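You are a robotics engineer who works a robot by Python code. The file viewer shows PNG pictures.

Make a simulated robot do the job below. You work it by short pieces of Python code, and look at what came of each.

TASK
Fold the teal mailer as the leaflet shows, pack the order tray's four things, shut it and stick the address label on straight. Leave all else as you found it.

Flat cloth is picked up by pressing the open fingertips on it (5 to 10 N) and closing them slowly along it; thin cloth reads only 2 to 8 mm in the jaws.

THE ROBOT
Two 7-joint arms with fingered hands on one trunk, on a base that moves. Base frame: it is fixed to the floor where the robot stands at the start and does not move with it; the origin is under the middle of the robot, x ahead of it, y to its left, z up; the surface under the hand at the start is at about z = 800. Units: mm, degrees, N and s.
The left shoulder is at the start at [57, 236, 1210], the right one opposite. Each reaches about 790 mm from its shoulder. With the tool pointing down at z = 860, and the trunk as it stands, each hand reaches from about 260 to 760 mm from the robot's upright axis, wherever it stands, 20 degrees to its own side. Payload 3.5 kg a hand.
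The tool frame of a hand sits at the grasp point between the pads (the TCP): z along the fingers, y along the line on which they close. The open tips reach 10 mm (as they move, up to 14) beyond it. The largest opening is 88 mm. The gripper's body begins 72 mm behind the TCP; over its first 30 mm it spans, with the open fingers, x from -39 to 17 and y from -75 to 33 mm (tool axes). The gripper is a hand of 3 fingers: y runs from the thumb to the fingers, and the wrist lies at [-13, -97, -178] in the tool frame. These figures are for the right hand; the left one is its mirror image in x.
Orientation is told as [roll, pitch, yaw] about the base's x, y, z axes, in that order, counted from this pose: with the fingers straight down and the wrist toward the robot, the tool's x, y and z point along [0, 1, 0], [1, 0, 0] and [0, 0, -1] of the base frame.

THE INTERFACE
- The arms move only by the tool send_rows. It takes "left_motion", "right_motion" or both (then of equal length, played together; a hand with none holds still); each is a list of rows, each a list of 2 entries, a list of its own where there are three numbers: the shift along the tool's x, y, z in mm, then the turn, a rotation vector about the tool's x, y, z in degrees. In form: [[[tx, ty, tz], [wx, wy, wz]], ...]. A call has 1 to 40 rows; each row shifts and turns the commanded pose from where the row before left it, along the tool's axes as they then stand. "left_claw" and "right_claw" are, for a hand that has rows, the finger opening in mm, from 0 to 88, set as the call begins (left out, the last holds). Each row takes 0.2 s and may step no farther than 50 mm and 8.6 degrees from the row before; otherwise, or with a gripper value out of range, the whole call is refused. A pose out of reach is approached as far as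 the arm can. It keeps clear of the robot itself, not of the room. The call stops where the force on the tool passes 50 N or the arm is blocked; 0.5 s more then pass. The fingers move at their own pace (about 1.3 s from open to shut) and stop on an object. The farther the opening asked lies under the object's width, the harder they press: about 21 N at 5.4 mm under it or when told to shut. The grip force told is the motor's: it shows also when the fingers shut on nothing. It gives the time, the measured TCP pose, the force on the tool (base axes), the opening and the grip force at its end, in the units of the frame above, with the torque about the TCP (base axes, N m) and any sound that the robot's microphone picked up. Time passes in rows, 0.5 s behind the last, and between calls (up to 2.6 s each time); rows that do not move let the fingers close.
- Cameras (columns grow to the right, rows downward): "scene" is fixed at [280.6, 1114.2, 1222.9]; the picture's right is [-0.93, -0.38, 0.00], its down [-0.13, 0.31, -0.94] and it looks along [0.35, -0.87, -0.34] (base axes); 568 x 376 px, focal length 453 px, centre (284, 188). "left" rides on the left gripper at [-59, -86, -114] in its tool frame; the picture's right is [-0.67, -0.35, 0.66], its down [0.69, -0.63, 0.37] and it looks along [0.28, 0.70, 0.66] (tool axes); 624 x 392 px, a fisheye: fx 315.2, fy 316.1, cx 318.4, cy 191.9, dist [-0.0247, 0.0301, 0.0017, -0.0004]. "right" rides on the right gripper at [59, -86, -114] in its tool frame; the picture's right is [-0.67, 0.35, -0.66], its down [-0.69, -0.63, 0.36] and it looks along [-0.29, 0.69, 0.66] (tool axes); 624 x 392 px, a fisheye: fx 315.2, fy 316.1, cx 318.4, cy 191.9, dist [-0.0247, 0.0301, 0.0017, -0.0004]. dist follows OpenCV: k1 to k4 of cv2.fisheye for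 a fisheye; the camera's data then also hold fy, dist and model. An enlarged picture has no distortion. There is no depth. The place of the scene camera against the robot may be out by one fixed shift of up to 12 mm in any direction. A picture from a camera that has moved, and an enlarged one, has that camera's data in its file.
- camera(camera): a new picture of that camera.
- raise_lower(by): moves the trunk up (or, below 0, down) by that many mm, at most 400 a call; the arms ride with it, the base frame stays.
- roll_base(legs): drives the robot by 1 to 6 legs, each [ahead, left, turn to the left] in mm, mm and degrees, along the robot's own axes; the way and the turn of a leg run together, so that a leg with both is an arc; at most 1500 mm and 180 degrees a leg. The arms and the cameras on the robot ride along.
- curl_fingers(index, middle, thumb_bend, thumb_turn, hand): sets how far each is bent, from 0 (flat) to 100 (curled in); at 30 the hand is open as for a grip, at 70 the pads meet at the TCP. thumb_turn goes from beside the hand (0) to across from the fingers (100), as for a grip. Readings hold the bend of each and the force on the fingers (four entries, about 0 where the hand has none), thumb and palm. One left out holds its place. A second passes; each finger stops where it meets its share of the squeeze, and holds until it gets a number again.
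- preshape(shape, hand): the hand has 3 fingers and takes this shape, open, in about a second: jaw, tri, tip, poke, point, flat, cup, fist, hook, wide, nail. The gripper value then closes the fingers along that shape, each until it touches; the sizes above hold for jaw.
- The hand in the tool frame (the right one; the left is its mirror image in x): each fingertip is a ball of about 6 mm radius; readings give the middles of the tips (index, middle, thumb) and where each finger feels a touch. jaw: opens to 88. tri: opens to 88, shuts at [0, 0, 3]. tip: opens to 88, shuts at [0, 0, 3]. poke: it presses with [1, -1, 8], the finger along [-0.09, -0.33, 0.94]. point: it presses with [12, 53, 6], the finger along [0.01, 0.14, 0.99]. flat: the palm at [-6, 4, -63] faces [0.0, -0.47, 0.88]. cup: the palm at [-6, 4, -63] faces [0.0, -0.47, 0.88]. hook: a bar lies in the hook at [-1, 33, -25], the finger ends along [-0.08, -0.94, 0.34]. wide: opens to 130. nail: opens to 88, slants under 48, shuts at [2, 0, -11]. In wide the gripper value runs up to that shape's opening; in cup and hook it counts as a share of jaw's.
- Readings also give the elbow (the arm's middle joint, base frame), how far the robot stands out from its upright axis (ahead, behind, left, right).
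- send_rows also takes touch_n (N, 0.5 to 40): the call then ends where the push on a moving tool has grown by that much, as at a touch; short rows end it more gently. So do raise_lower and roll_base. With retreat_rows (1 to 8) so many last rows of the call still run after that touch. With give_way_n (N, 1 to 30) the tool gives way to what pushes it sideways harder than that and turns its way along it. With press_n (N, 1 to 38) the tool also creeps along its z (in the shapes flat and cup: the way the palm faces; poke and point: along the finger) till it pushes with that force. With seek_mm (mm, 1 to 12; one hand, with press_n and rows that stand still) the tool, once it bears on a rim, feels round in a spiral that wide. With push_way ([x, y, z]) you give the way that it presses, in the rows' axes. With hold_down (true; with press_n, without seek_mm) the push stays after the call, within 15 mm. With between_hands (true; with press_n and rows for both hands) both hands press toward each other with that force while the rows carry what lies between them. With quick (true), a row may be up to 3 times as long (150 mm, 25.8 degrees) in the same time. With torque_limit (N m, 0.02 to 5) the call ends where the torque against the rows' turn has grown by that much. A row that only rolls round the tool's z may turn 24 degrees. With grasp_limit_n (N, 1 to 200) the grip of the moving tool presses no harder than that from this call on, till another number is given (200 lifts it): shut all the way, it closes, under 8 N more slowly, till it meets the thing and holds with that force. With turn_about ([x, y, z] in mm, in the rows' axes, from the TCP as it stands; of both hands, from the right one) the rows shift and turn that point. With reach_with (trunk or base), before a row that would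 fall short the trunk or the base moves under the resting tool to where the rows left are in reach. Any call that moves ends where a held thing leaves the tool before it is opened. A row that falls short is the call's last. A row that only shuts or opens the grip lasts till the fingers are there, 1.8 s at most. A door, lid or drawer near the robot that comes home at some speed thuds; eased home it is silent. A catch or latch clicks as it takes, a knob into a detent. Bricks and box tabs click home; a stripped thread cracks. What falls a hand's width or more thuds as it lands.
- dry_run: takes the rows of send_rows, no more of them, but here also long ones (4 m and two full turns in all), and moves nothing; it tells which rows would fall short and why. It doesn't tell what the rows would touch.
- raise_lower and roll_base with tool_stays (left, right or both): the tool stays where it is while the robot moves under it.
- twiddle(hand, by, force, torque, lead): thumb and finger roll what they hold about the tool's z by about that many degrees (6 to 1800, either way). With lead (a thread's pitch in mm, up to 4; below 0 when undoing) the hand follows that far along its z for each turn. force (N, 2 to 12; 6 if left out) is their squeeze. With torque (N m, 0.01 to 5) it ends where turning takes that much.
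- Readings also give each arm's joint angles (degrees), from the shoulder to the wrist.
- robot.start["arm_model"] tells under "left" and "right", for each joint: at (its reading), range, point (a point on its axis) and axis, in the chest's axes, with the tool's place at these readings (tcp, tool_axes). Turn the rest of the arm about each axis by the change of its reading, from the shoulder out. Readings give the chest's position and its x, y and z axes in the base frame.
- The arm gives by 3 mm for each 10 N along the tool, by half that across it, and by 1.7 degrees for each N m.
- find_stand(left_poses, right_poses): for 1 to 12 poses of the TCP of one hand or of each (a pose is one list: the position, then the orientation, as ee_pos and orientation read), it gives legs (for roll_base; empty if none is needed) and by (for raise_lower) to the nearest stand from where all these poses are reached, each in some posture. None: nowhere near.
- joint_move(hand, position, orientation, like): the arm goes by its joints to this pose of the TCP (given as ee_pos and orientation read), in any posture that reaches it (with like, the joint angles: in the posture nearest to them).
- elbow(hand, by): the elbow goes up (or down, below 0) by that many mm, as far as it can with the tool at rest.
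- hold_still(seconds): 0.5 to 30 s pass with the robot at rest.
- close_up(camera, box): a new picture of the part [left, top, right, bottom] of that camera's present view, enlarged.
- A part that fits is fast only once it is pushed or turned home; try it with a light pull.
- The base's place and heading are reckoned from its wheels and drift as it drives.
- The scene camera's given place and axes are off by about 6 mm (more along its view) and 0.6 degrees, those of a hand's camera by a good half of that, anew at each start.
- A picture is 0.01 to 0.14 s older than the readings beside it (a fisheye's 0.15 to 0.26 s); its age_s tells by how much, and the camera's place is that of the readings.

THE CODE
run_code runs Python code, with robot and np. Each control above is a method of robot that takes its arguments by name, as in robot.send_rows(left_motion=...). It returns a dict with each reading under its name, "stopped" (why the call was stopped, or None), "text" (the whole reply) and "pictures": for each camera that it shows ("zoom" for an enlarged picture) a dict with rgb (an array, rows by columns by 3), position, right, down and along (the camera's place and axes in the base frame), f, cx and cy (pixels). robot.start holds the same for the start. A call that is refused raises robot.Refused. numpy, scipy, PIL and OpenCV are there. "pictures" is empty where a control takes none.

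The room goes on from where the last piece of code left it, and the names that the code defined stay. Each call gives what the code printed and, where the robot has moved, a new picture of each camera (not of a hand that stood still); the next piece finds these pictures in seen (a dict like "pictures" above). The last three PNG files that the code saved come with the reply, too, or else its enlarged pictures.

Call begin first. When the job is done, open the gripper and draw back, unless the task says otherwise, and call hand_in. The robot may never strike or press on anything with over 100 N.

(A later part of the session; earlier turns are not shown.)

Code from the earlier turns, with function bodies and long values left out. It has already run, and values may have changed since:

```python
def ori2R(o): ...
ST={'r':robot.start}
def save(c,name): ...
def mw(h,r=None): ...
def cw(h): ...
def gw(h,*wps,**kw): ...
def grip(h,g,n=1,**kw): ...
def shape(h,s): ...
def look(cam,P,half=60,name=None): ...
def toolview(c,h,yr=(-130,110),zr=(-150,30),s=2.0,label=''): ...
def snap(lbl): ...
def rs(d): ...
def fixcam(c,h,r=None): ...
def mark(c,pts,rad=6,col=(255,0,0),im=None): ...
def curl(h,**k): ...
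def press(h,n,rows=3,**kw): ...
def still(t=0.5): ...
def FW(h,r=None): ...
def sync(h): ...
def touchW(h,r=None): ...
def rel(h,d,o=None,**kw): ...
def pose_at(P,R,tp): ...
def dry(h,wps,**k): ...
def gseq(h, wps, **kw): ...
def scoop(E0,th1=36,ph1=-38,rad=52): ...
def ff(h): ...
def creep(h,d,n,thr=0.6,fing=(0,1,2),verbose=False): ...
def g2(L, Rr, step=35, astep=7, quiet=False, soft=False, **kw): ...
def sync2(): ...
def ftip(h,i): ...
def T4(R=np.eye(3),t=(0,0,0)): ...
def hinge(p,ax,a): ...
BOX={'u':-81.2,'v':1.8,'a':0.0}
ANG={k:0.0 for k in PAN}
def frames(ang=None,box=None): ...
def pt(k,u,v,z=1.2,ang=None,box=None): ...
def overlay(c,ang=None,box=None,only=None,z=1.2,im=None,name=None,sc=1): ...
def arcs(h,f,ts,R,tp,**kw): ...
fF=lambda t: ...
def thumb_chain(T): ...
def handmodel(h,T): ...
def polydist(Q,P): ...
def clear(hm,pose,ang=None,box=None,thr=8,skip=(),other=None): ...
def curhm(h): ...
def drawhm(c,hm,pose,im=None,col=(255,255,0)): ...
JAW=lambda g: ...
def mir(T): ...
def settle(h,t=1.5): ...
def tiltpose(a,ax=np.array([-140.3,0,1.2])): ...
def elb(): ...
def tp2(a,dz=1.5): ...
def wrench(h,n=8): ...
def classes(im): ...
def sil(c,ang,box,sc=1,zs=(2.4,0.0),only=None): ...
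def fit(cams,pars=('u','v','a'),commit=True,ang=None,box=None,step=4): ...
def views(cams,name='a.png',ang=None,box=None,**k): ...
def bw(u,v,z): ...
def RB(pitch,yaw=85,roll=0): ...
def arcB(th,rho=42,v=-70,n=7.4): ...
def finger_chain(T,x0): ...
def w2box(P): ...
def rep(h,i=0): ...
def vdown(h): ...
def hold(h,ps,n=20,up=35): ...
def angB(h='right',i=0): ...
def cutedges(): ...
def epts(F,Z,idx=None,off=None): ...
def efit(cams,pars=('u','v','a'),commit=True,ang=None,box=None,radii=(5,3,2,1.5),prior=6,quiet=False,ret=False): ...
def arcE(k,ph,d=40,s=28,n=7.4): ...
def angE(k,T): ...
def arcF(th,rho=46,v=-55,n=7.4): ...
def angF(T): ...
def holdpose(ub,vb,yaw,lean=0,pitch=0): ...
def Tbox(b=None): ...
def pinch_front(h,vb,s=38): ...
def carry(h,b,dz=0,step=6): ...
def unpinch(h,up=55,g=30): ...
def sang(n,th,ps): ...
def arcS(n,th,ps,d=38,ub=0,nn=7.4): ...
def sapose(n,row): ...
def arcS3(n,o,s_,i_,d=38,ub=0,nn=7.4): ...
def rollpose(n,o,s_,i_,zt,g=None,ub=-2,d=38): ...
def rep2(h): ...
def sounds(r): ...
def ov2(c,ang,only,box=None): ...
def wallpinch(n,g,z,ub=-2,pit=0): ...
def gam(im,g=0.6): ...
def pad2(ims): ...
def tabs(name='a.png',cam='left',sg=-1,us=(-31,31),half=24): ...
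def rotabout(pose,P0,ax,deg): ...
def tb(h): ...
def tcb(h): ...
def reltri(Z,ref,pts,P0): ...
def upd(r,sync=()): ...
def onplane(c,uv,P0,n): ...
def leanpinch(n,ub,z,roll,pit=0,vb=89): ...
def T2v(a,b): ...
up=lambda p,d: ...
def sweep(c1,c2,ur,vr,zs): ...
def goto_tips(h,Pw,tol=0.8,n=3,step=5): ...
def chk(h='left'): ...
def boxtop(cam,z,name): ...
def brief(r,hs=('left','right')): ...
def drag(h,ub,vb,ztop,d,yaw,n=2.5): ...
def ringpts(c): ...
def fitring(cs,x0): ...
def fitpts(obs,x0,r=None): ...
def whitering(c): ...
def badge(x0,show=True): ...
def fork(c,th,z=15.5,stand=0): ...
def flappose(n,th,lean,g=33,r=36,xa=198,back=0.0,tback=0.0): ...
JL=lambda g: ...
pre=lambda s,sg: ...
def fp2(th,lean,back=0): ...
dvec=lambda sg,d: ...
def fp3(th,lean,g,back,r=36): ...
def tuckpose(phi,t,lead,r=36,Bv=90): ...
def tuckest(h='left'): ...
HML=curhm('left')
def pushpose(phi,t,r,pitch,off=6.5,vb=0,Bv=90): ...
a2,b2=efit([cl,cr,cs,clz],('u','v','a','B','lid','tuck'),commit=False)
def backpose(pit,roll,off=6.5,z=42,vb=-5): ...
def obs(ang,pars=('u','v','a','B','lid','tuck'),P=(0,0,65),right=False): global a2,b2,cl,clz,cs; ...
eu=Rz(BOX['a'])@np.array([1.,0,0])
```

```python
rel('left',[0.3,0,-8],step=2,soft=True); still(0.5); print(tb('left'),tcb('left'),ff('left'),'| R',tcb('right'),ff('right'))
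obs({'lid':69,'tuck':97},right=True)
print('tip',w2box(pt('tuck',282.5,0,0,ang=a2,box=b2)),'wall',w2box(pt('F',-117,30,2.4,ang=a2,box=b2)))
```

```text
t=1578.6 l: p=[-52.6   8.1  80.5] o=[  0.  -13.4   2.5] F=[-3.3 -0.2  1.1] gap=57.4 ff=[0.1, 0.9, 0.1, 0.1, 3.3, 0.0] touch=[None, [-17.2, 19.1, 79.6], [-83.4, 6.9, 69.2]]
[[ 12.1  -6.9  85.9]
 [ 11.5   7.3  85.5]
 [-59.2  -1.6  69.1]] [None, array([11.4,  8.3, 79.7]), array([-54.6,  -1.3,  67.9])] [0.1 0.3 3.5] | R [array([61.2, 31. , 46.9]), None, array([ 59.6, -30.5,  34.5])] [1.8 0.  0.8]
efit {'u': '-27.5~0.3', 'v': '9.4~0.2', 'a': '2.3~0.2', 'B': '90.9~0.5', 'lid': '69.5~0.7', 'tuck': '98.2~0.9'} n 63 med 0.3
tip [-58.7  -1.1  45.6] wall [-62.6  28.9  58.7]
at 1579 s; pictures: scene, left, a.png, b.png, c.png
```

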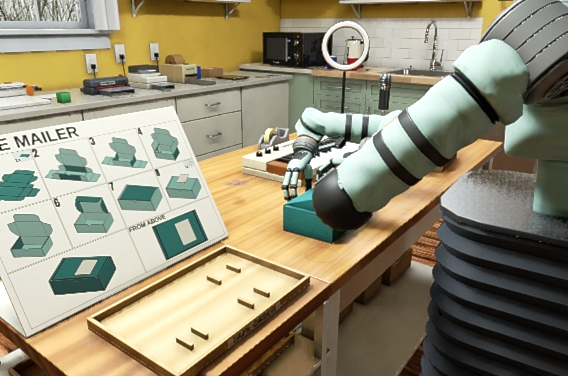

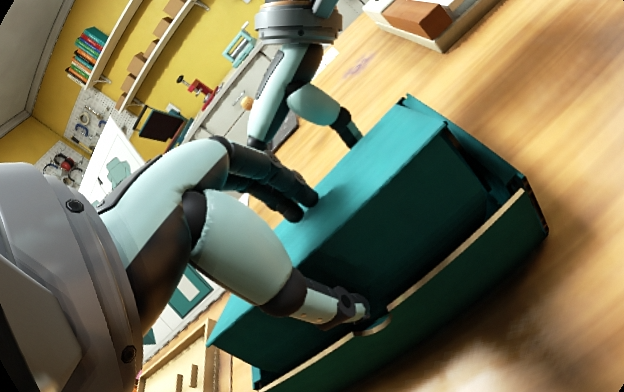

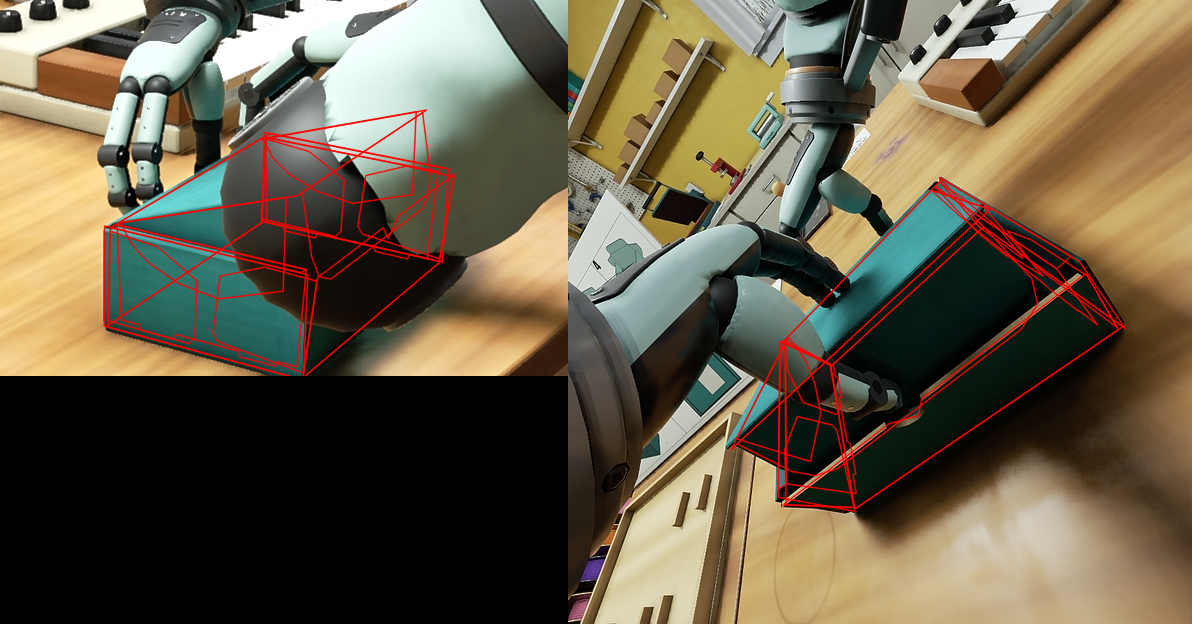

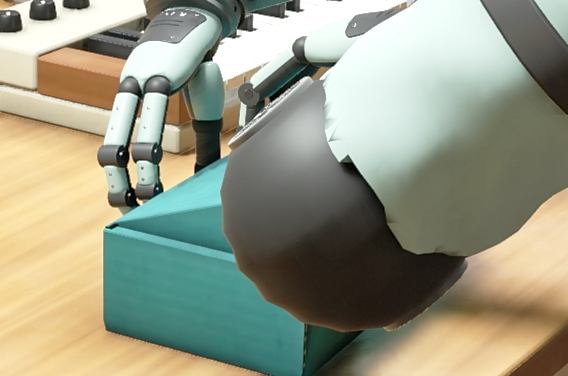

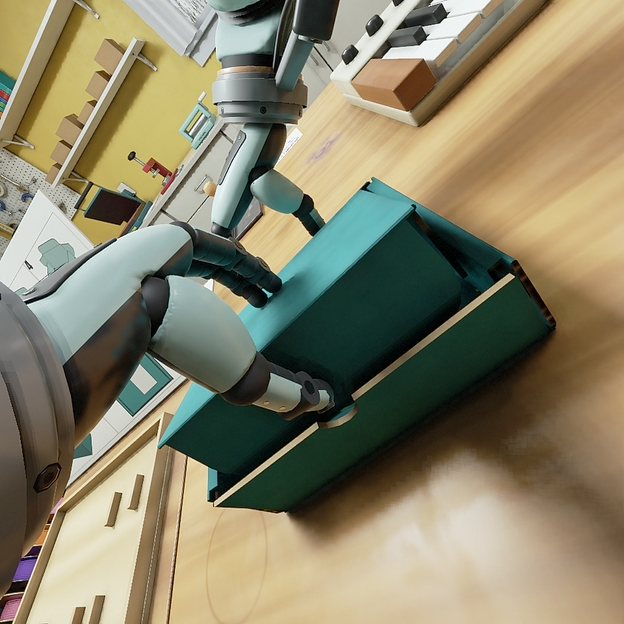

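```python
print(ST['r']['left_bend'])
rel('left',[0,0,-1],quiet=True,soft=True)
r=curl('left',thumb_bend=28); print(tb('left'),tcb('left'),ff('left'),'| R',tcb('right'),ff('right'))
obs({'lid':69,'tuck':94},right=True)
print('tip',w2box(pt('tuck',282.5,0,0,ang=a2,box=b2)),'wall',w2box(pt('F',-117,30,2.4,ang=a2,box=b2)))
```

```text
[43.0, 43.0, 42.0, 99.0]
left [[-5.3, 36.6, 3.1], [8.9, 35.9, 3.3], [2.5, -49.0, 1.3]] [43.0, 43.0, 34.0, 99.0] [0.0, 0.7, 0.0, 0.1, 0.0, 0.0]
[[ 12.5  -7.4  82.9]
 [ 11.9   6.8  82.6]
 [-71.1   0.1  64.7]] [None, array([13.5,  7.8, 76.5]), None] [0.  0.7 0. ] | R [] [0.1 0.1 0. ]
efit {'u': '-29.1~0.3', 'v': '9.7~0.2', 'a': '2.2~0.2', 'B': '90.5~0.5', 'lid': '69.1~1.1', 'tuck': '95.1~1.0'} n 61 med 0.42
tip [-62.7  -0.6  48. ] wall [-64.1  29.4  58.7]
at 1582 s; pictures: scene, left, a.png, b.png, c.png
```

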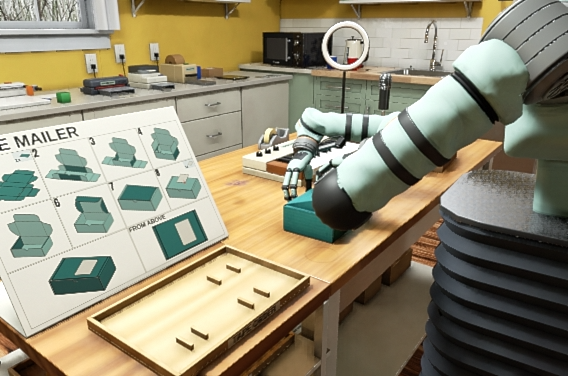

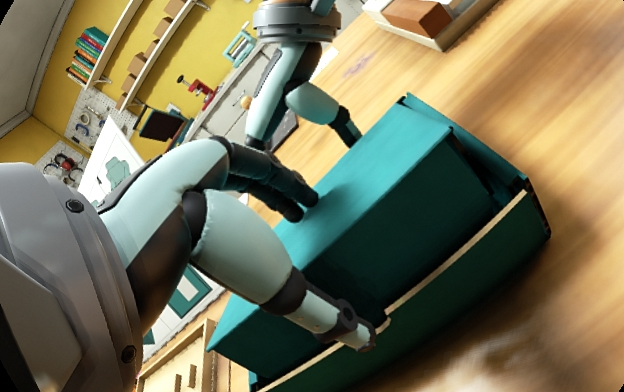

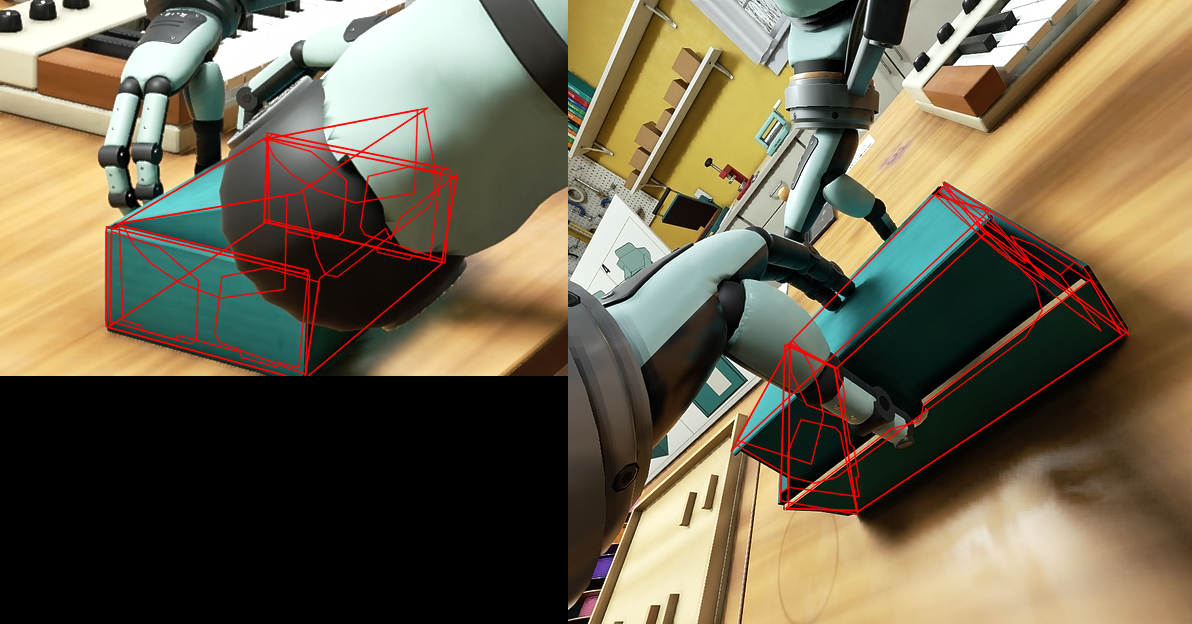

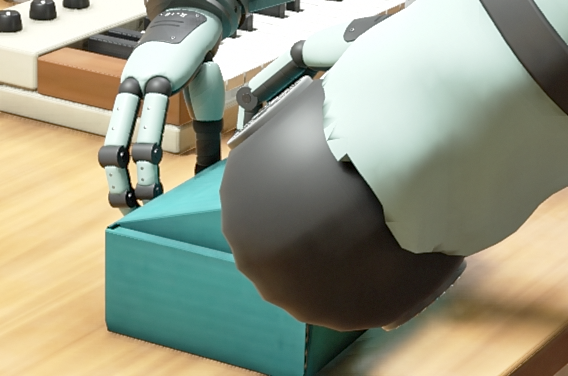

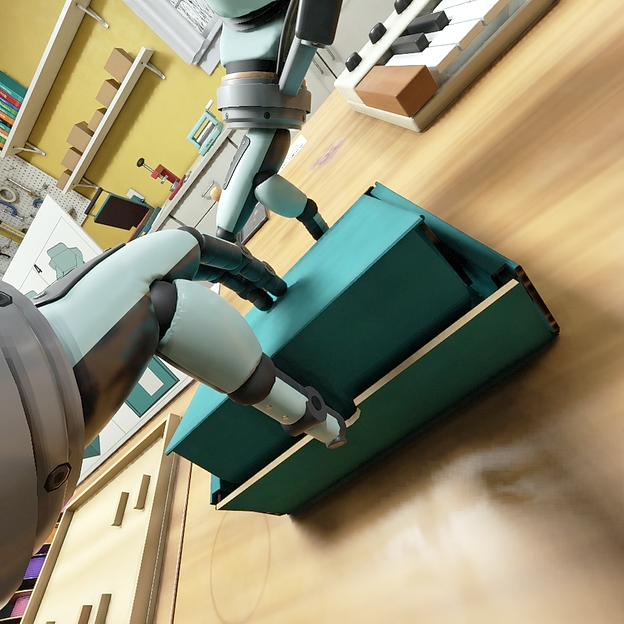

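```python
sync('left'); T=np.array(ST['r']['left_fingertips']); FT=(T[0]+T[1])/2; print(T,tb('left'))
for (ub,z,pit) in [(10.5,78,-7),(9,73,-2),(8,69,2)]:
    pl=pose_at(bw(ub,0,z),RB(pit,0),FT)
    gw('left',pl,step=2,astep=1.5,soft=True,quiet=True); still(0.5); print(tb('left').round(1).tolist(),ff('left'),FW('left'),'| R',ff('right'))
    if FW('left')[2]>10: break
obs({'lid':86,'tuck':88},right=True)
```

```text
[[ -5.3  36.6   3.1]
 [  8.9  35.9   3.3]
 [  2.5 -49.    1.3]] [[ 12.4  -7.4  82.9]
 [ 11.8   6.8  82.6]
 [-71.2   0.1  64.7]]
[[11.1, -6.5, 79.7], [12.3, 7.8, 79.5], [-74.0, 1.2, 70.0]] [0.5 4.  0. ] [1.  0.1 4. ] | R [0.1 0.1 0. ]
[[9.9, -6.6, 73.7], [11.1, 7.7, 73.4], [-75.7, 1.3, 72.0]] [0.  3.  0.1] [0.7 0.3 3.5] | R [0.1 0.  0.1]
[[8.7, -6.8, 69.6], [9.9, 7.5, 69.2], [-76.8, 0.9, 73.8]] [0.  2.9 0.1] [1.  0.3 2.9] | R [0.1 0.  0. ]
efit {'u': '-29.2~0.2', 'v': '9.4~0.2', 'a': '1.9~0.2', 'B': '98.2~0.7', 'lid': '86.7~0.8', 'tuck': '89.9~0.9'} n 71 med 0.24
at 1587 s; pictures: scene, left, a.png, b.png, c.png
```

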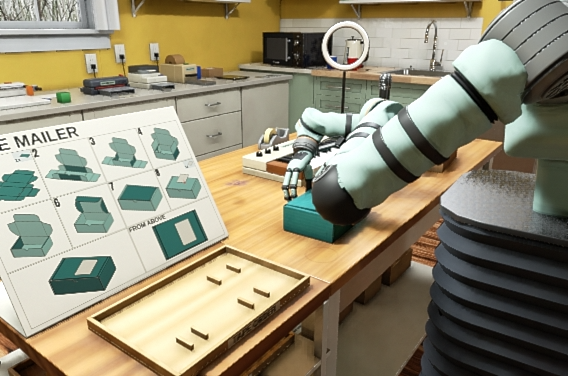

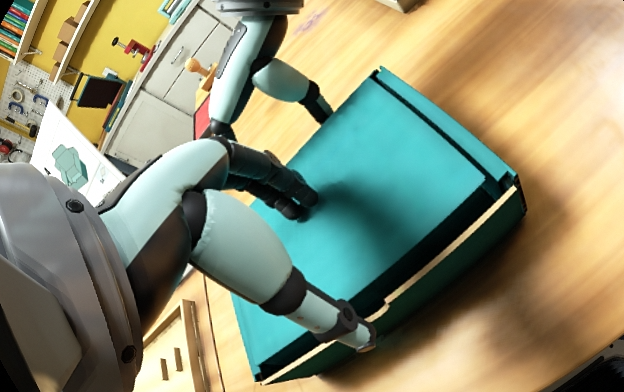

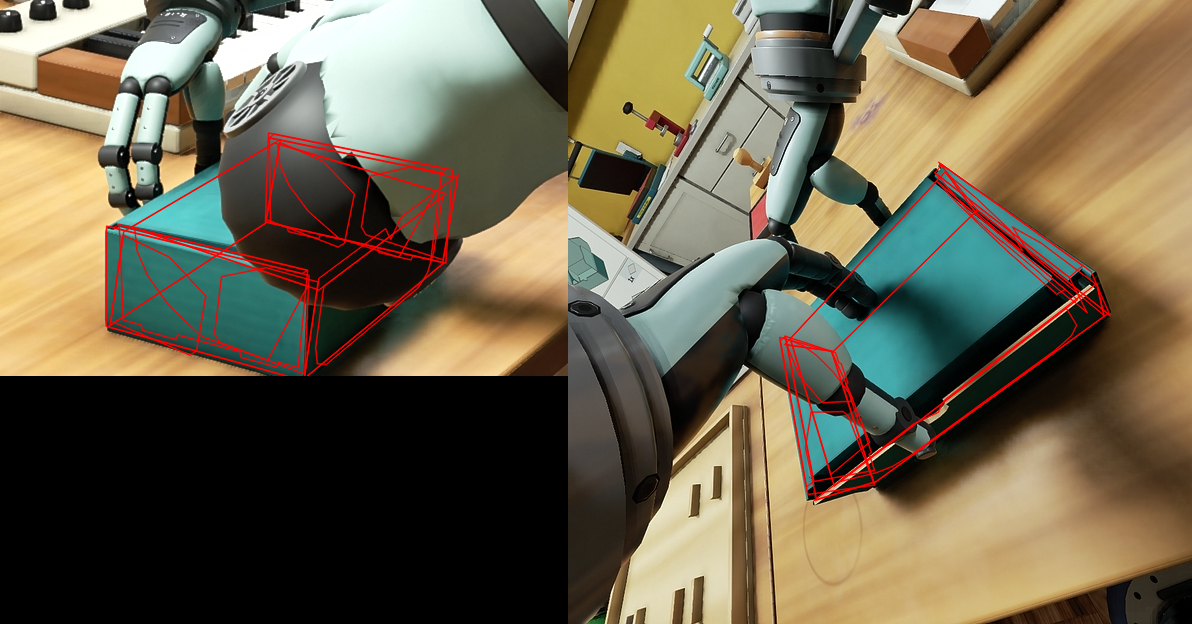

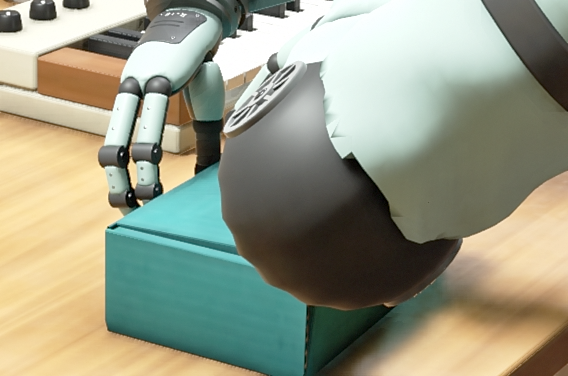

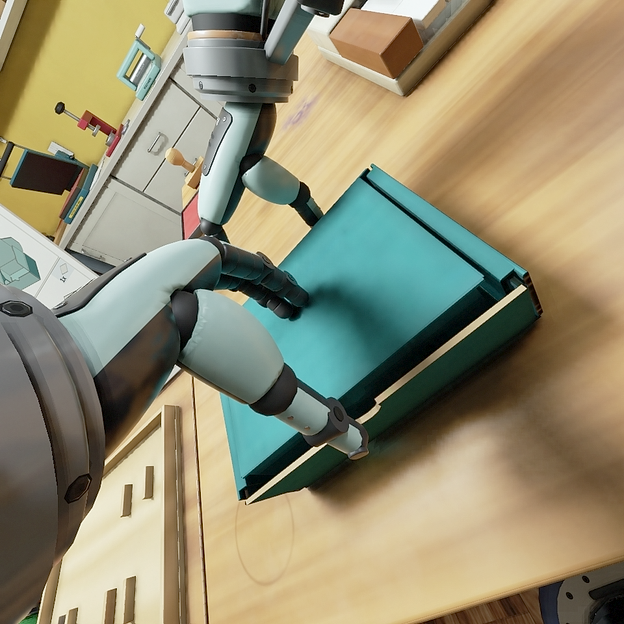

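```python
for (ub,z,pit) in [(8,67,3),(8,65.5,3),(8,64,3),(8,62.5,3),(8,61.5,3)]:
    pl=pose_at(bw(ub,0,z),RB(pit,0),FT)
    gw('left',pl,step=2,astep=1.5,soft=True,quiet=True); still(0.5); print(tb('left').round(1).tolist(),ff('left'),FW('left'),'| R',ff('right'))
    if FW('left')[2]>6.5: break
obs({'B':90,'lid':91,'tuck':87},pars=('u','v','a','lid'),right=True)
```

```text
[[9.5, -6.7, 67.6], [10.6, 7.6, 67.2], [-76.0, 1.0, 73.2]] [0.  2.7 0. ] [0.7 0.2 2.1] | R [0.1 0.1 0.1]
[[9.1, -5.9, 65.8], [10.3, 8.4, 65.4], [-76.3, 1.8, 71.4]] [0.1 2.6 0. ] [0.9 0.1 2.8] | R [0.  0.  0.1]
[[8.9, -6.6, 66.2], [10.0, 7.7, 65.8], [-76.6, 1.0, 71.6]] [0.  3.4 0.1] [ 1.3 -0.   3.6] | R [0.1 0.  0. ]
[[8.9, -6.6, 65.8], [10.1, 7.7, 65.4], [-76.5, 1.3, 70.9]] [0.  5.9 0. ] [ 1.4 -0.3  5.9] | R [0.1 0.  0. ]
[[8.4, -5.8, 65.4], [9.6, 8.5, 64.9], [-77.1, 2.1, 70.3]] [0.1 6.4 0.1] [ 1.3 -0.5  6.5] | R [0. 0. 0.]
efit {'u': '-30.3~0.2', 'v': '10.4~0.2', 'a': '1.6~0.2', 'lid': '91.9~1.6'} n 61 med 0.25
at 1592 s; pictures: scene, left, a.png, b.png, c.png
```

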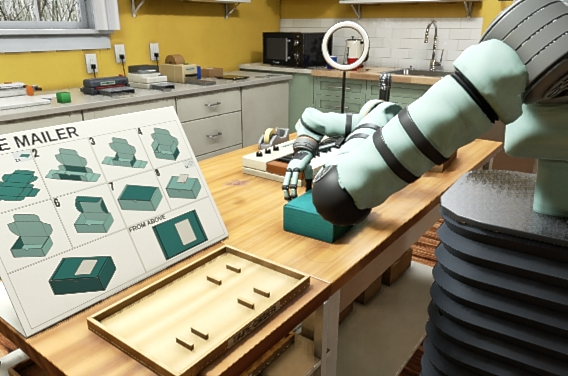

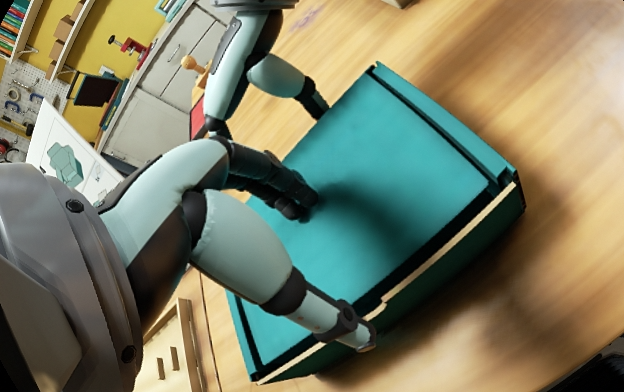

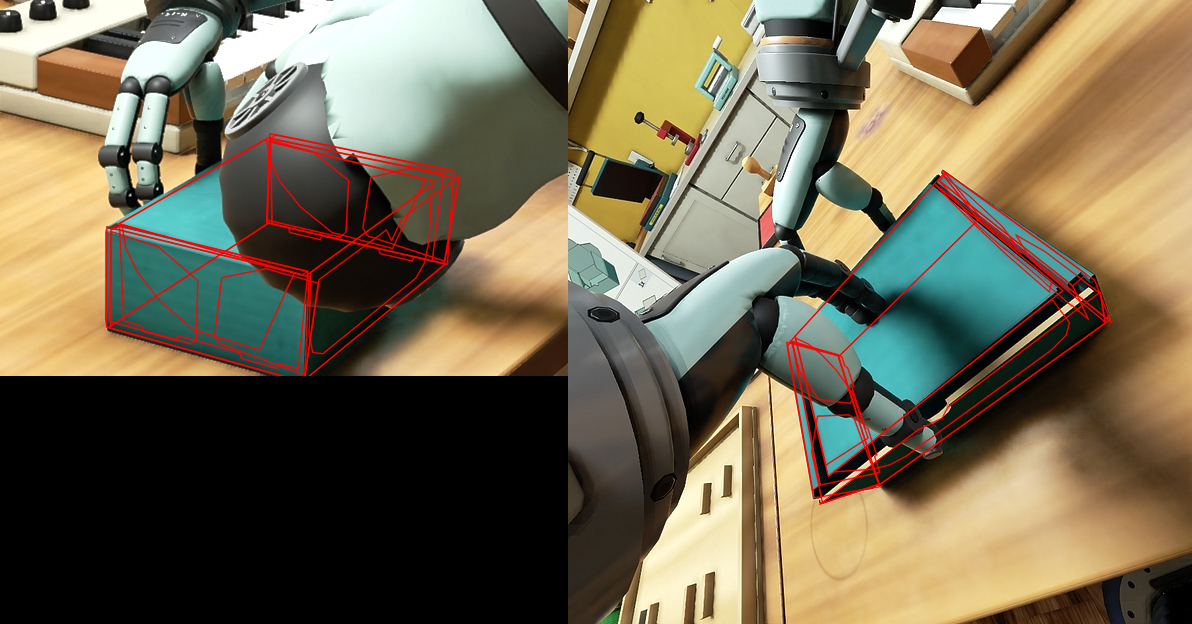

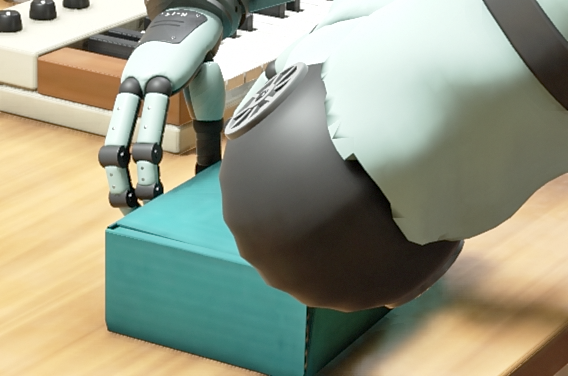

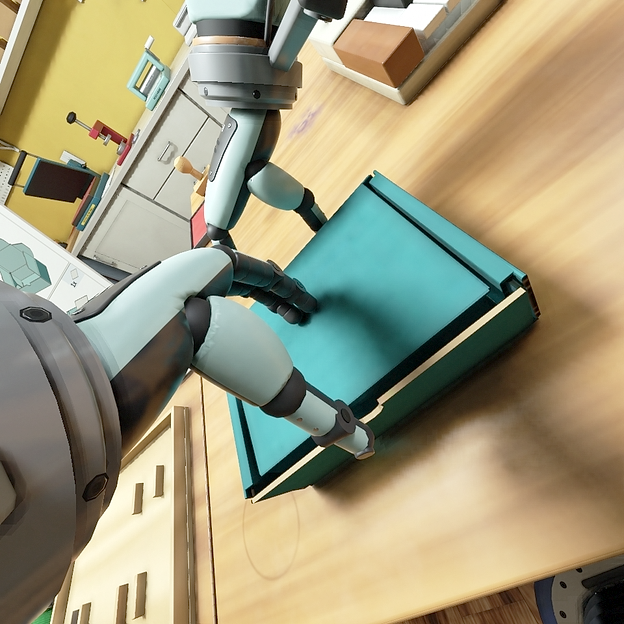

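```python
for i in range(2):
    still(30); print(tb('left').round(1).tolist(),ff('left'),FW('left'))
rel('left',[0,0,5],step=2,soft=True); still(0.5); print(tb('left').round(1).tolist(),ff('left'))
rel('left',[0,0,5],step=2,soft=True); still(0.5); print(tb('left').round(1).tolist(),ff('left'))
rel('left',[0,0,25],step=5,soft=True); still(2)
obs({'B':90,'lid':90,'tuck':87},pars=('u','v','a','lid'),right=True)
```

```text
[[8.3, -5.7, 65.3], [9.5, 8.6, 64.9], [-77.2, 2.0, 70.4]] [0.  6.3 0.1] [ 1.1 -0.2  6.3]
[[8.3, -5.6, 65.3], [9.4, 8.7, 64.9], [-77.2, 2.1, 70.4]] [0.1 6.2 0.1] [ 0.8 -0.1  6.3]
t=1653.0 l: p=[-56.1   8.   71.3] o=[0.2 2.7 2.7] F=[-0.1 -0.6  0.5] gap=71.4 ff=[0.1, 0.0, 0.0, 0.0, 0.1, 0.0]
[[7.9, -6.8, 66.1], [7.5, 7.6, 65.9], [-80.2, 0.9, 72.2]] [0.1 0.1 0. ]
t=1654.4 l: p=[-55.9   8.7  76.5] o=[0.2 2.7 2.7] F=[-0.4  0.5  0.1] gap=72.0 ff=[0.0, 0.0, 0.0, 0.0, 0.0, 0.0]
[[9.0, -6.2, 71.9], [8.6, 8.2, 71.7], [-79.1, 1.5, 78.0]] [0. 0. 0.]
t=1656.2 l: p=[-57.4   7.8 102.4] o=[0.1 2.7 2.7] F=[0.3 0.2 0. ] gap=72.0 ff=[0.0, 0.0, 0.0, 0.1, 0.0, 0.0]
efit {'u': '-30.5~0.2', 'v': '10.2~0.2', 'a': '1.7~0.1', 'lid': '89.8~1.3'} n 81 med 0.34
at 1658 s; pictures: scene, left, a.png, b.png, c.png
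```

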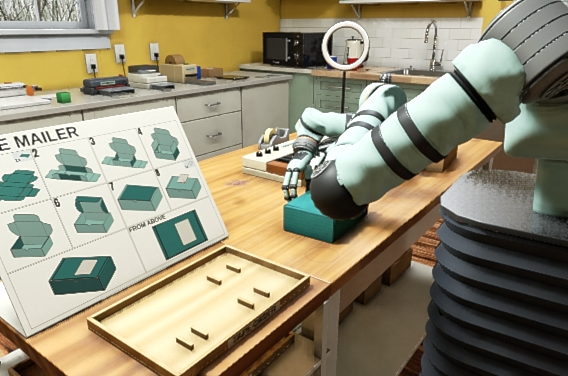

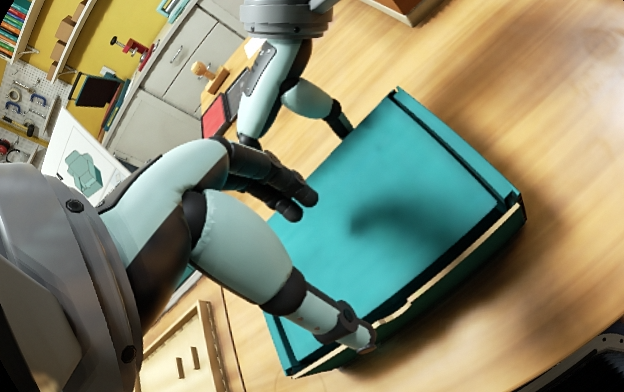

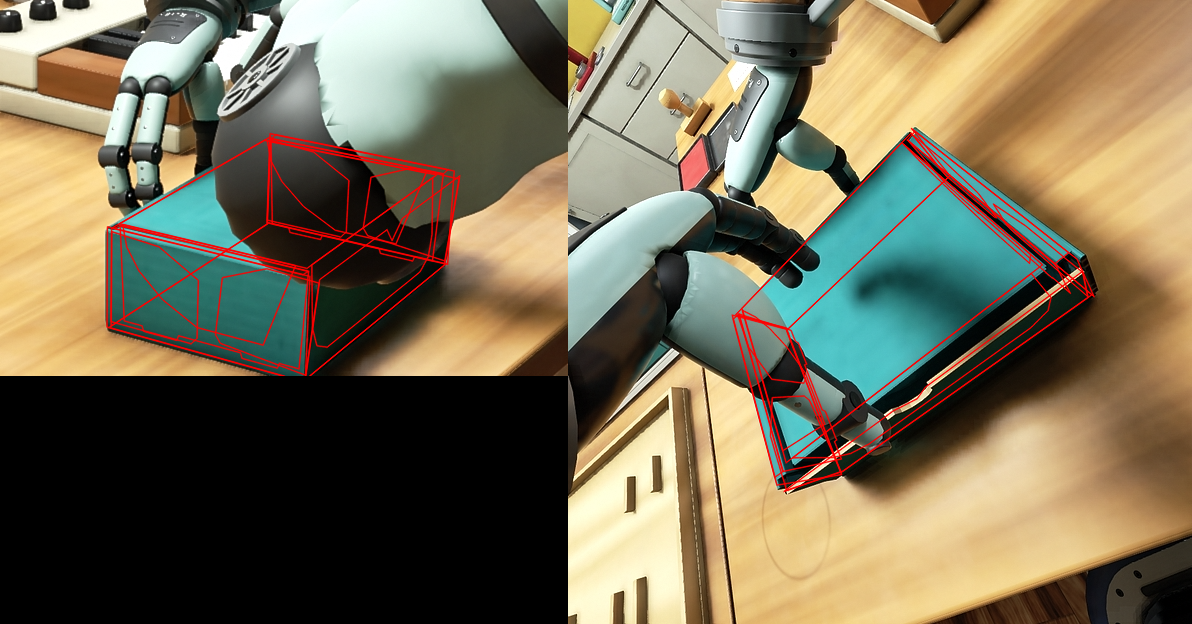

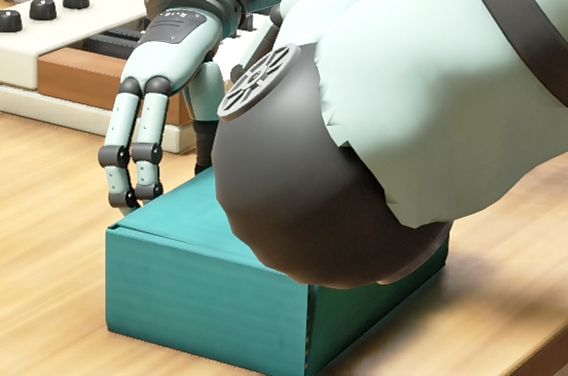

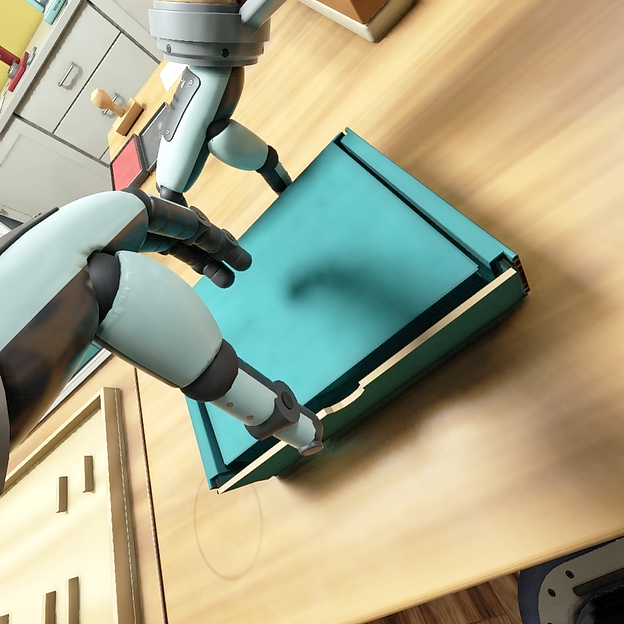

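```python
BOX.update(u=-30.0,v=10.3,a=1.9); ANG.update(B=90,lid=91,tuck=87)
sync('left'); TH=np.array(ST['r']['left_fingertips'][2]); HML=curhm('left')
pf=lambda ub,z: pose_at(bw(ub,16,z),RB(-17,0),TH)
for w in (pf(-86,80),pf(-86,50),pf(-73,50)): print(clear(HML,w,thr=10,other=(curhm('right'),mw('right'))))
gw('left',pf(-86,85),step=10,astep=4); gw('left',pf(-86,50),step=6,touch_n=3); print(tb('left'))
for ub in (-75,-72,-70,-68,-66,-64,-62,-60):
    gw('left',pf(ub,50),step=3,soft=True,quiet=True); still(0.5); print(ub,tb('left')[2].round(1),tcb('left')[-1:],ff('left'),FW('left'),'| R',ff('right'),tb('right')[[0,2],0].round(1))
    if ff('left')[2]>5: break
obs({'B':90,'lid':91,'tuck':87,'F':91},pars=('u','v','a','F'),right=True)
```

```text
{}
{'midtip-lid': 8.6, 'idxtip-lid': 8.8}
{'thumb-F': 6.9, 'thumbtip-F': 1.2, 'midtip-lid': 8.3, 'idxtip-lid': 8.6}
t=1660.1 l: p=[-66.4  25.5 100.9] o=[ -0.3 -17.    1.7] F=[ 0.2  0.6 -0.2] gap=72.0 ff=[0.1, 0.0, 0.1, 0.1, 0.1, 0.0]
t=1662.0 l: p=[-69.1  22.2  64.4] o=[ -0.2 -17.1   1.7] F=[ 0.5 -0.1 -1. ] gap=72.0 ff=[0.0, 0.0, 0.0, 0.0, 0.0, 0.0]
[[ -2.8   7.8  72.2]
 [ -2.9  22.2  71.9]
 [-87.6  16.   48.2]]
-75 [-74.6  18.1  50.9] [] [0.  0.1 0.1] [-0.   0.2 -0.1] | R [0. 0. 0.] [66.4 68. ]
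-72 [-71.3  15.5  49.9] [array([-65.9,  14.7,  52.5])] [0.  0.  1.2] [-0.8  0.  -0.3] | R [0.6 0.1 0.2] [66.5 68.1]
-70 [-66.4  18.   50.8] [array([-62. ,  18.7,  53.5])] [0.1 0.  2.7] [-2.6  0.2 -0.7] | R [2.  0.  0.5] [68.1 68.5]
-68 [-67.3  17.6  51.2] [array([-62.5,  17.3,  54.3])] [0.  0.  2.9] [-3.  -0.6  0.1] | R [2.8 0.1 0.3] [68.4 68.5]
-66 [-66.2  18.4  50.3] [array([-62.4,  17.5,  52.3])] [0.1 0.  2.8] [-3.3 -0.8  0.3] | R [2.8 0.  0.4] [68.1 68.3]
-64 [-64.6  18.8  51.1] [array([-59.9,  18.1,  52.7])] [0.  0.1 4.1] [-4.  -0.3  0.3] | R [3.3 0.  0.3] [67.5 68.6]
-62 [-63.4  18.3  49.5] [array([-59. ,  18.3,  49.9])] [0.1 0.  3.6] [-4.2  0.3  0.6] | R [3.1 0.  0.3] [67.2 68.6]
-60 [-60.   16.1  51. ] [array([-56.4,  16.6,  51.4])] [0.1 0.1 4.1] [-4.6  0.5  0.3] | R [3.2 0.1 0.4] [67.5 68.7]
efit {'u': '-28.4~0.3', 'v': '12.0~0.2', 'a': '1.2~0.2', 'F': '90.5~0.3'} n 68 med 0.2
at 1672 s; pictures: scene, left, a.png, b.png, c.png
```

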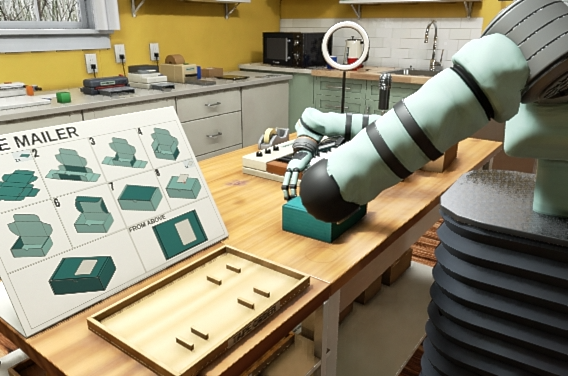

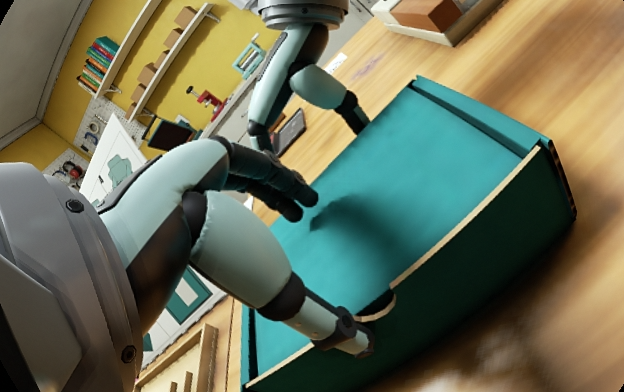

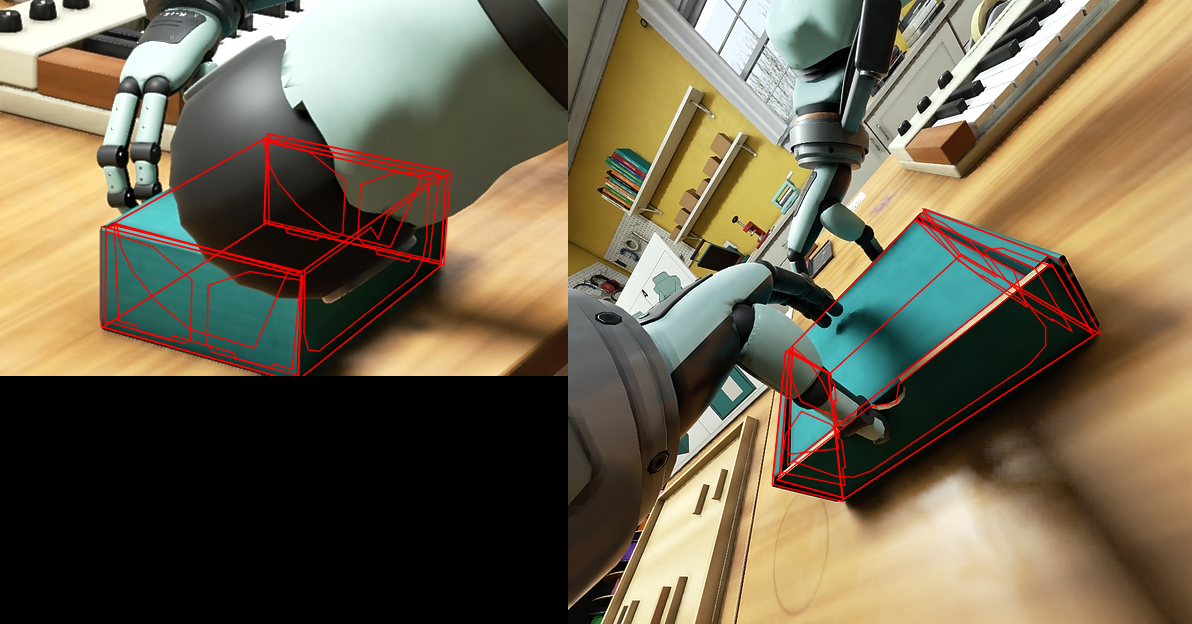

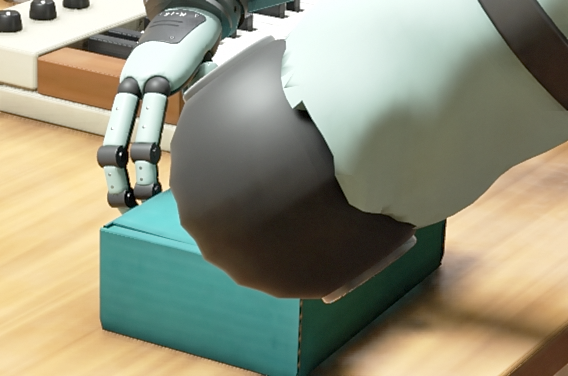

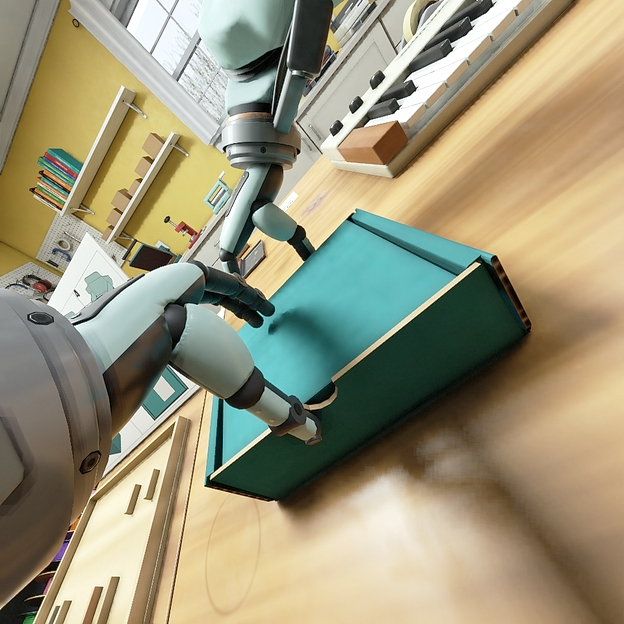

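```python
for i in range(2):
    still(30); print(tb('left')[2].round(1),ff('left'),FW('left'),'| R',ff('right'),tb('right')[[0,2],0].round(1))
for ub in (-63,-66,-69,-72):
    gw('left',pf(ub,50),step=3,soft=True,quiet=True); still(0.5); print(ub,tb('left')[2].round(1),ff('left'),'| R',ff('right'))
gw('left',pf(-86,52),step=5,soft=True); gw('left',pf(-86,110),step=15)
rel('right',eu*14,step=5); 
tgt=(np.array([-20,40,190.]),RB(8,0)); print(clear(HML,tgt,thr=20,other=(curhm('right'),mw('right'))))
gw('left',tgt,step=20)
obs({'B':90,'lid':91,'tuck':87,'F':88},pars=('u','v','a','F','lid'),right=True,P=(0,0,35))
```

```text
[-59.1  14.7  50.4] [0.  0.1 4.3] [-3.8  0.1  0.3] | R [3.1 0.  0.7] [68.  69.2]
[-60.1  15.9  50.1] [0.1 0.1 4.3] [-3.7 -0.4  0.1] | R [3.2 0.  0.6] [68.2 69.2]
-63 [-60.3  17.7  49.3] [0.  0.1 2.4] | R [2.5 0.  0.5]
-66 [-63.5  18.1  50. ] [0.1 0.  2.1] | R [1.7 0.  0.2]
-69 [-64.1  16.3  50.4] [0.  0.1 2.1] | R [1.4 0.1 0.3]
-72 [-64.4  14.7  50.4] [0.  0.  0.5] | R [0.8 0.  0.1]
t=1737.8 l: p=[-66.7  23.6  66.5] o=[ -0.2 -17.1   1.7] F=[ 0.3  0.2 -1.5] gap=72.6 ff=[0.0, 0.0, 0.1, 0.1, 0.0, 0.0]
t=1739.0 l: p=[-66.9  24.9 123.6] o=[ -0.3 -16.9   1.8] F=[-0.   0.2  0.4] gap=72.6 ff=[0.1, 0.1, 0.1, 0.0, 0.1, 0.0]
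t=1740.3 r: p=[53.3 12.4 42.4] o=[ 13.7 -11.5  88. ] F=[-0.4 -0.7  1.1] gap=48.6 ff=[0.0, 0.1, 0.0, 0.0, 0.0, 0.0]
{}
t=1741.8 l: p=[-18.8  40.9 188.6] o=[-0.2  8.   2. ] F=[-0.6 -0.5 -0.8] gap=72.6 ff=[0.1, 0.0, 0.0, 0.0, 0.0, 0.0]
efit {'u': '-28.8~0.1', 'v': '10.7~0.2', 'a': '2.0~0.1', 'F': '89.2~0.2', 'lid': '93.0~6.4'} n 104 med 0.42
at 1742 s; pictures: scene, right, left, a.png, b.png, c.png
```

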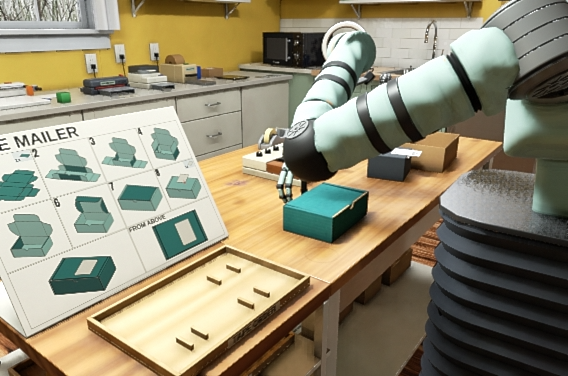

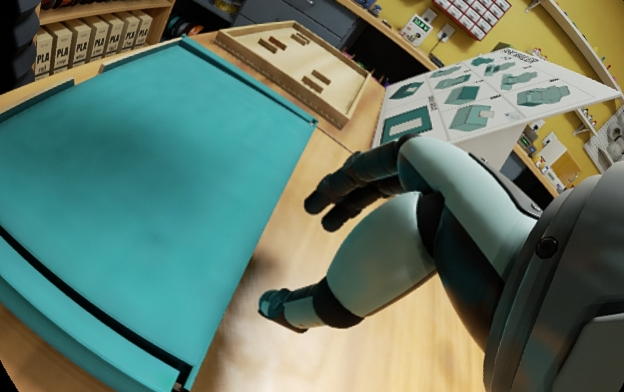

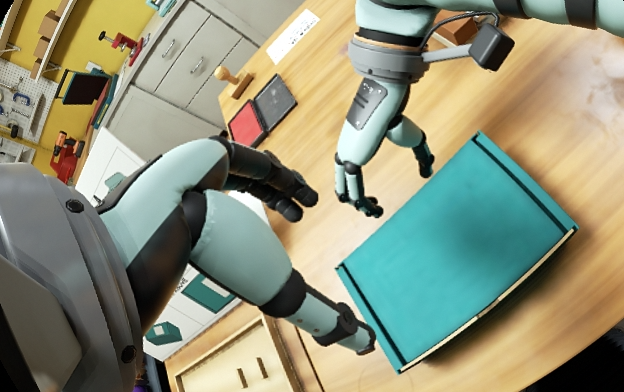

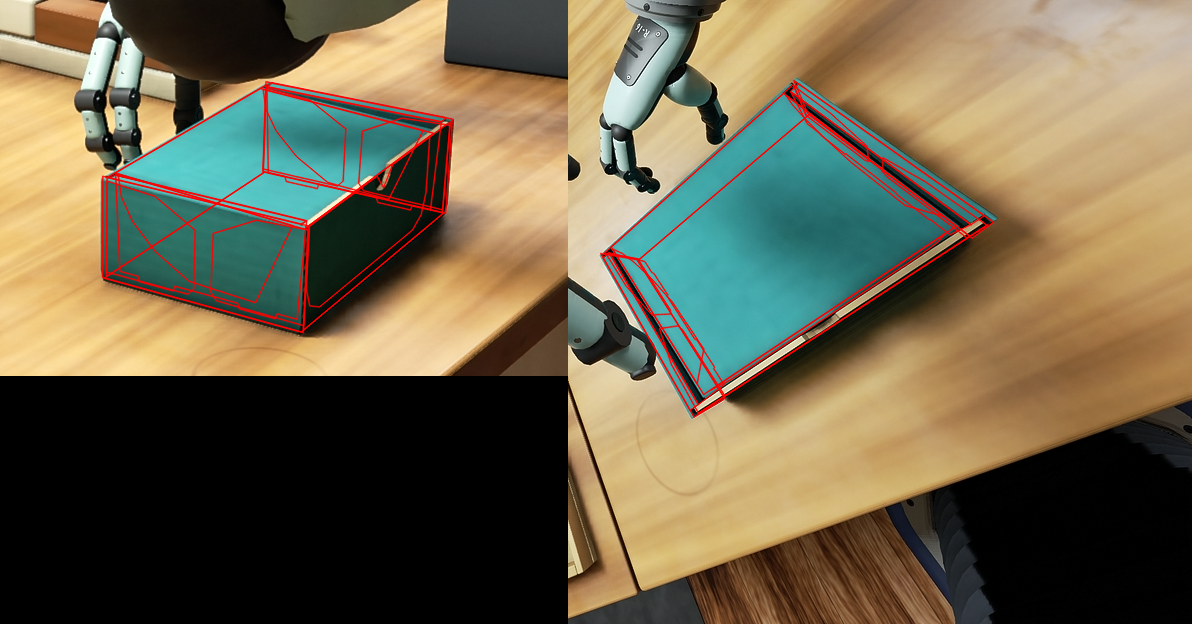

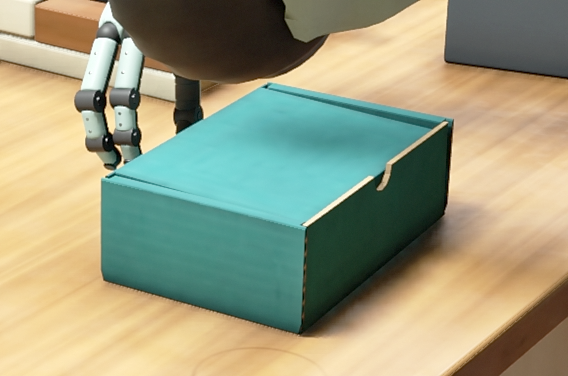

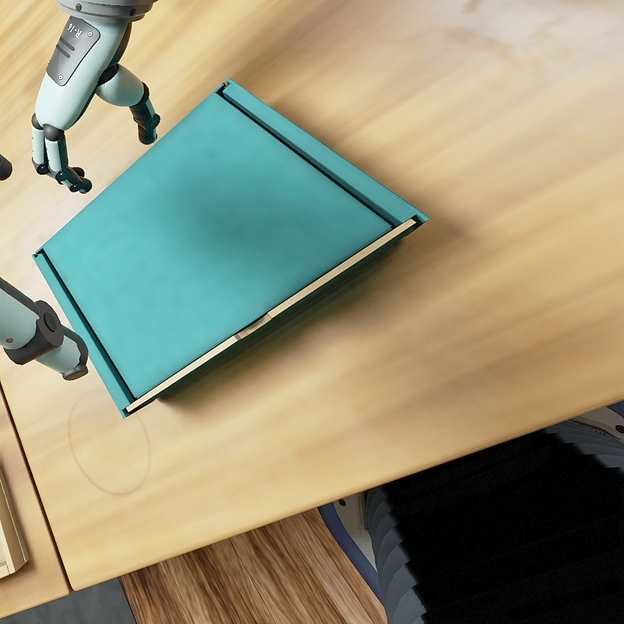

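```python
BOX.update(u=-28.8,v=10.7,a=2.0); ANG.update(F=89.2,lid=92,tuck=87)
HMR=curhm('right'); p,R=cw('right')
WR=[(p+[3,-25,45],R),(np.array([10,-160,130.]),ori2R([0,-10,70])),(np.array([-60,-330,160.]),ori2R([0,-10,20])),(np.array([-70,-420,150.]),ori2R([0,-5,5]))]
for w in WR: print(clear(HMR,w,thr=20,other=(HML,mw('left'))))
_=dry('right',WR)
```

```text
{}
{}
{}
{}
18 every row is in reach
right fingertips at the last pose, as now bent (base frame): [[435.0, -231.0, 949.0], [433.0, -246.0, 949.0], [373.0, -229.0, 945.0]]
at 1742 s; pictures: scene
```

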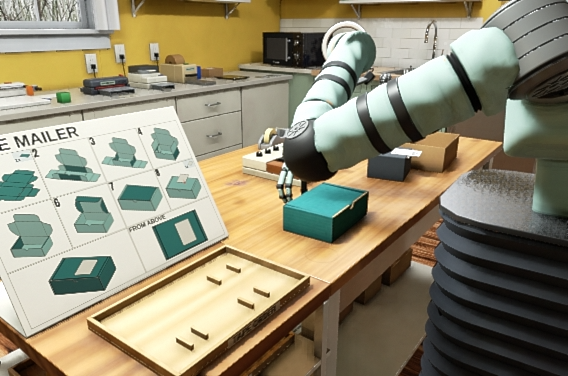

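```python
gw('right',*WR[:3],step=25,astep=6)
cr1=look('right',[-20,-410,73],110); 
gw('right',WR[3],step=25,astep=6)
cr2=look('right',[-20,-410,73],110); csd=look('scene',[-20,-410,60],80)
save(cr1,'a.png'); save(cr2,'b.png'); save(csd,'c.png'); elb()
```

```text
t=1746.9 r: p=[ -56.9 -327.   159.1] o=[ 0.1 -9.7 20.3] F=[0.9 0.2 0.5] gap=48.6 ff=[0.0, 0.0, 0.2, 0.0, 0.0, 0.0]
t=1748.0 r: p=[ -67.3 -420.8  150. ] o=[ 0.6 -5.   5.3] F=[ 0.6 -0.1 -0.3] gap=48.6 ff=[0.0, 0.1, 0.0, 0.0, 0.0, 0.0]
{'left': ([-165.0, 303.0, 251.0], [58.0, 25.6, -43.6, 113.3, 90.7, -143.5, 125.2]), 'right': ([-433.0, -462.0, 184.0], [-3.1, 42.9, 24.0, 124.2, 79.2, -96.1, 32.9])}
at 1748 s; pictures: scene, right, a.png, b.png, c.png
```

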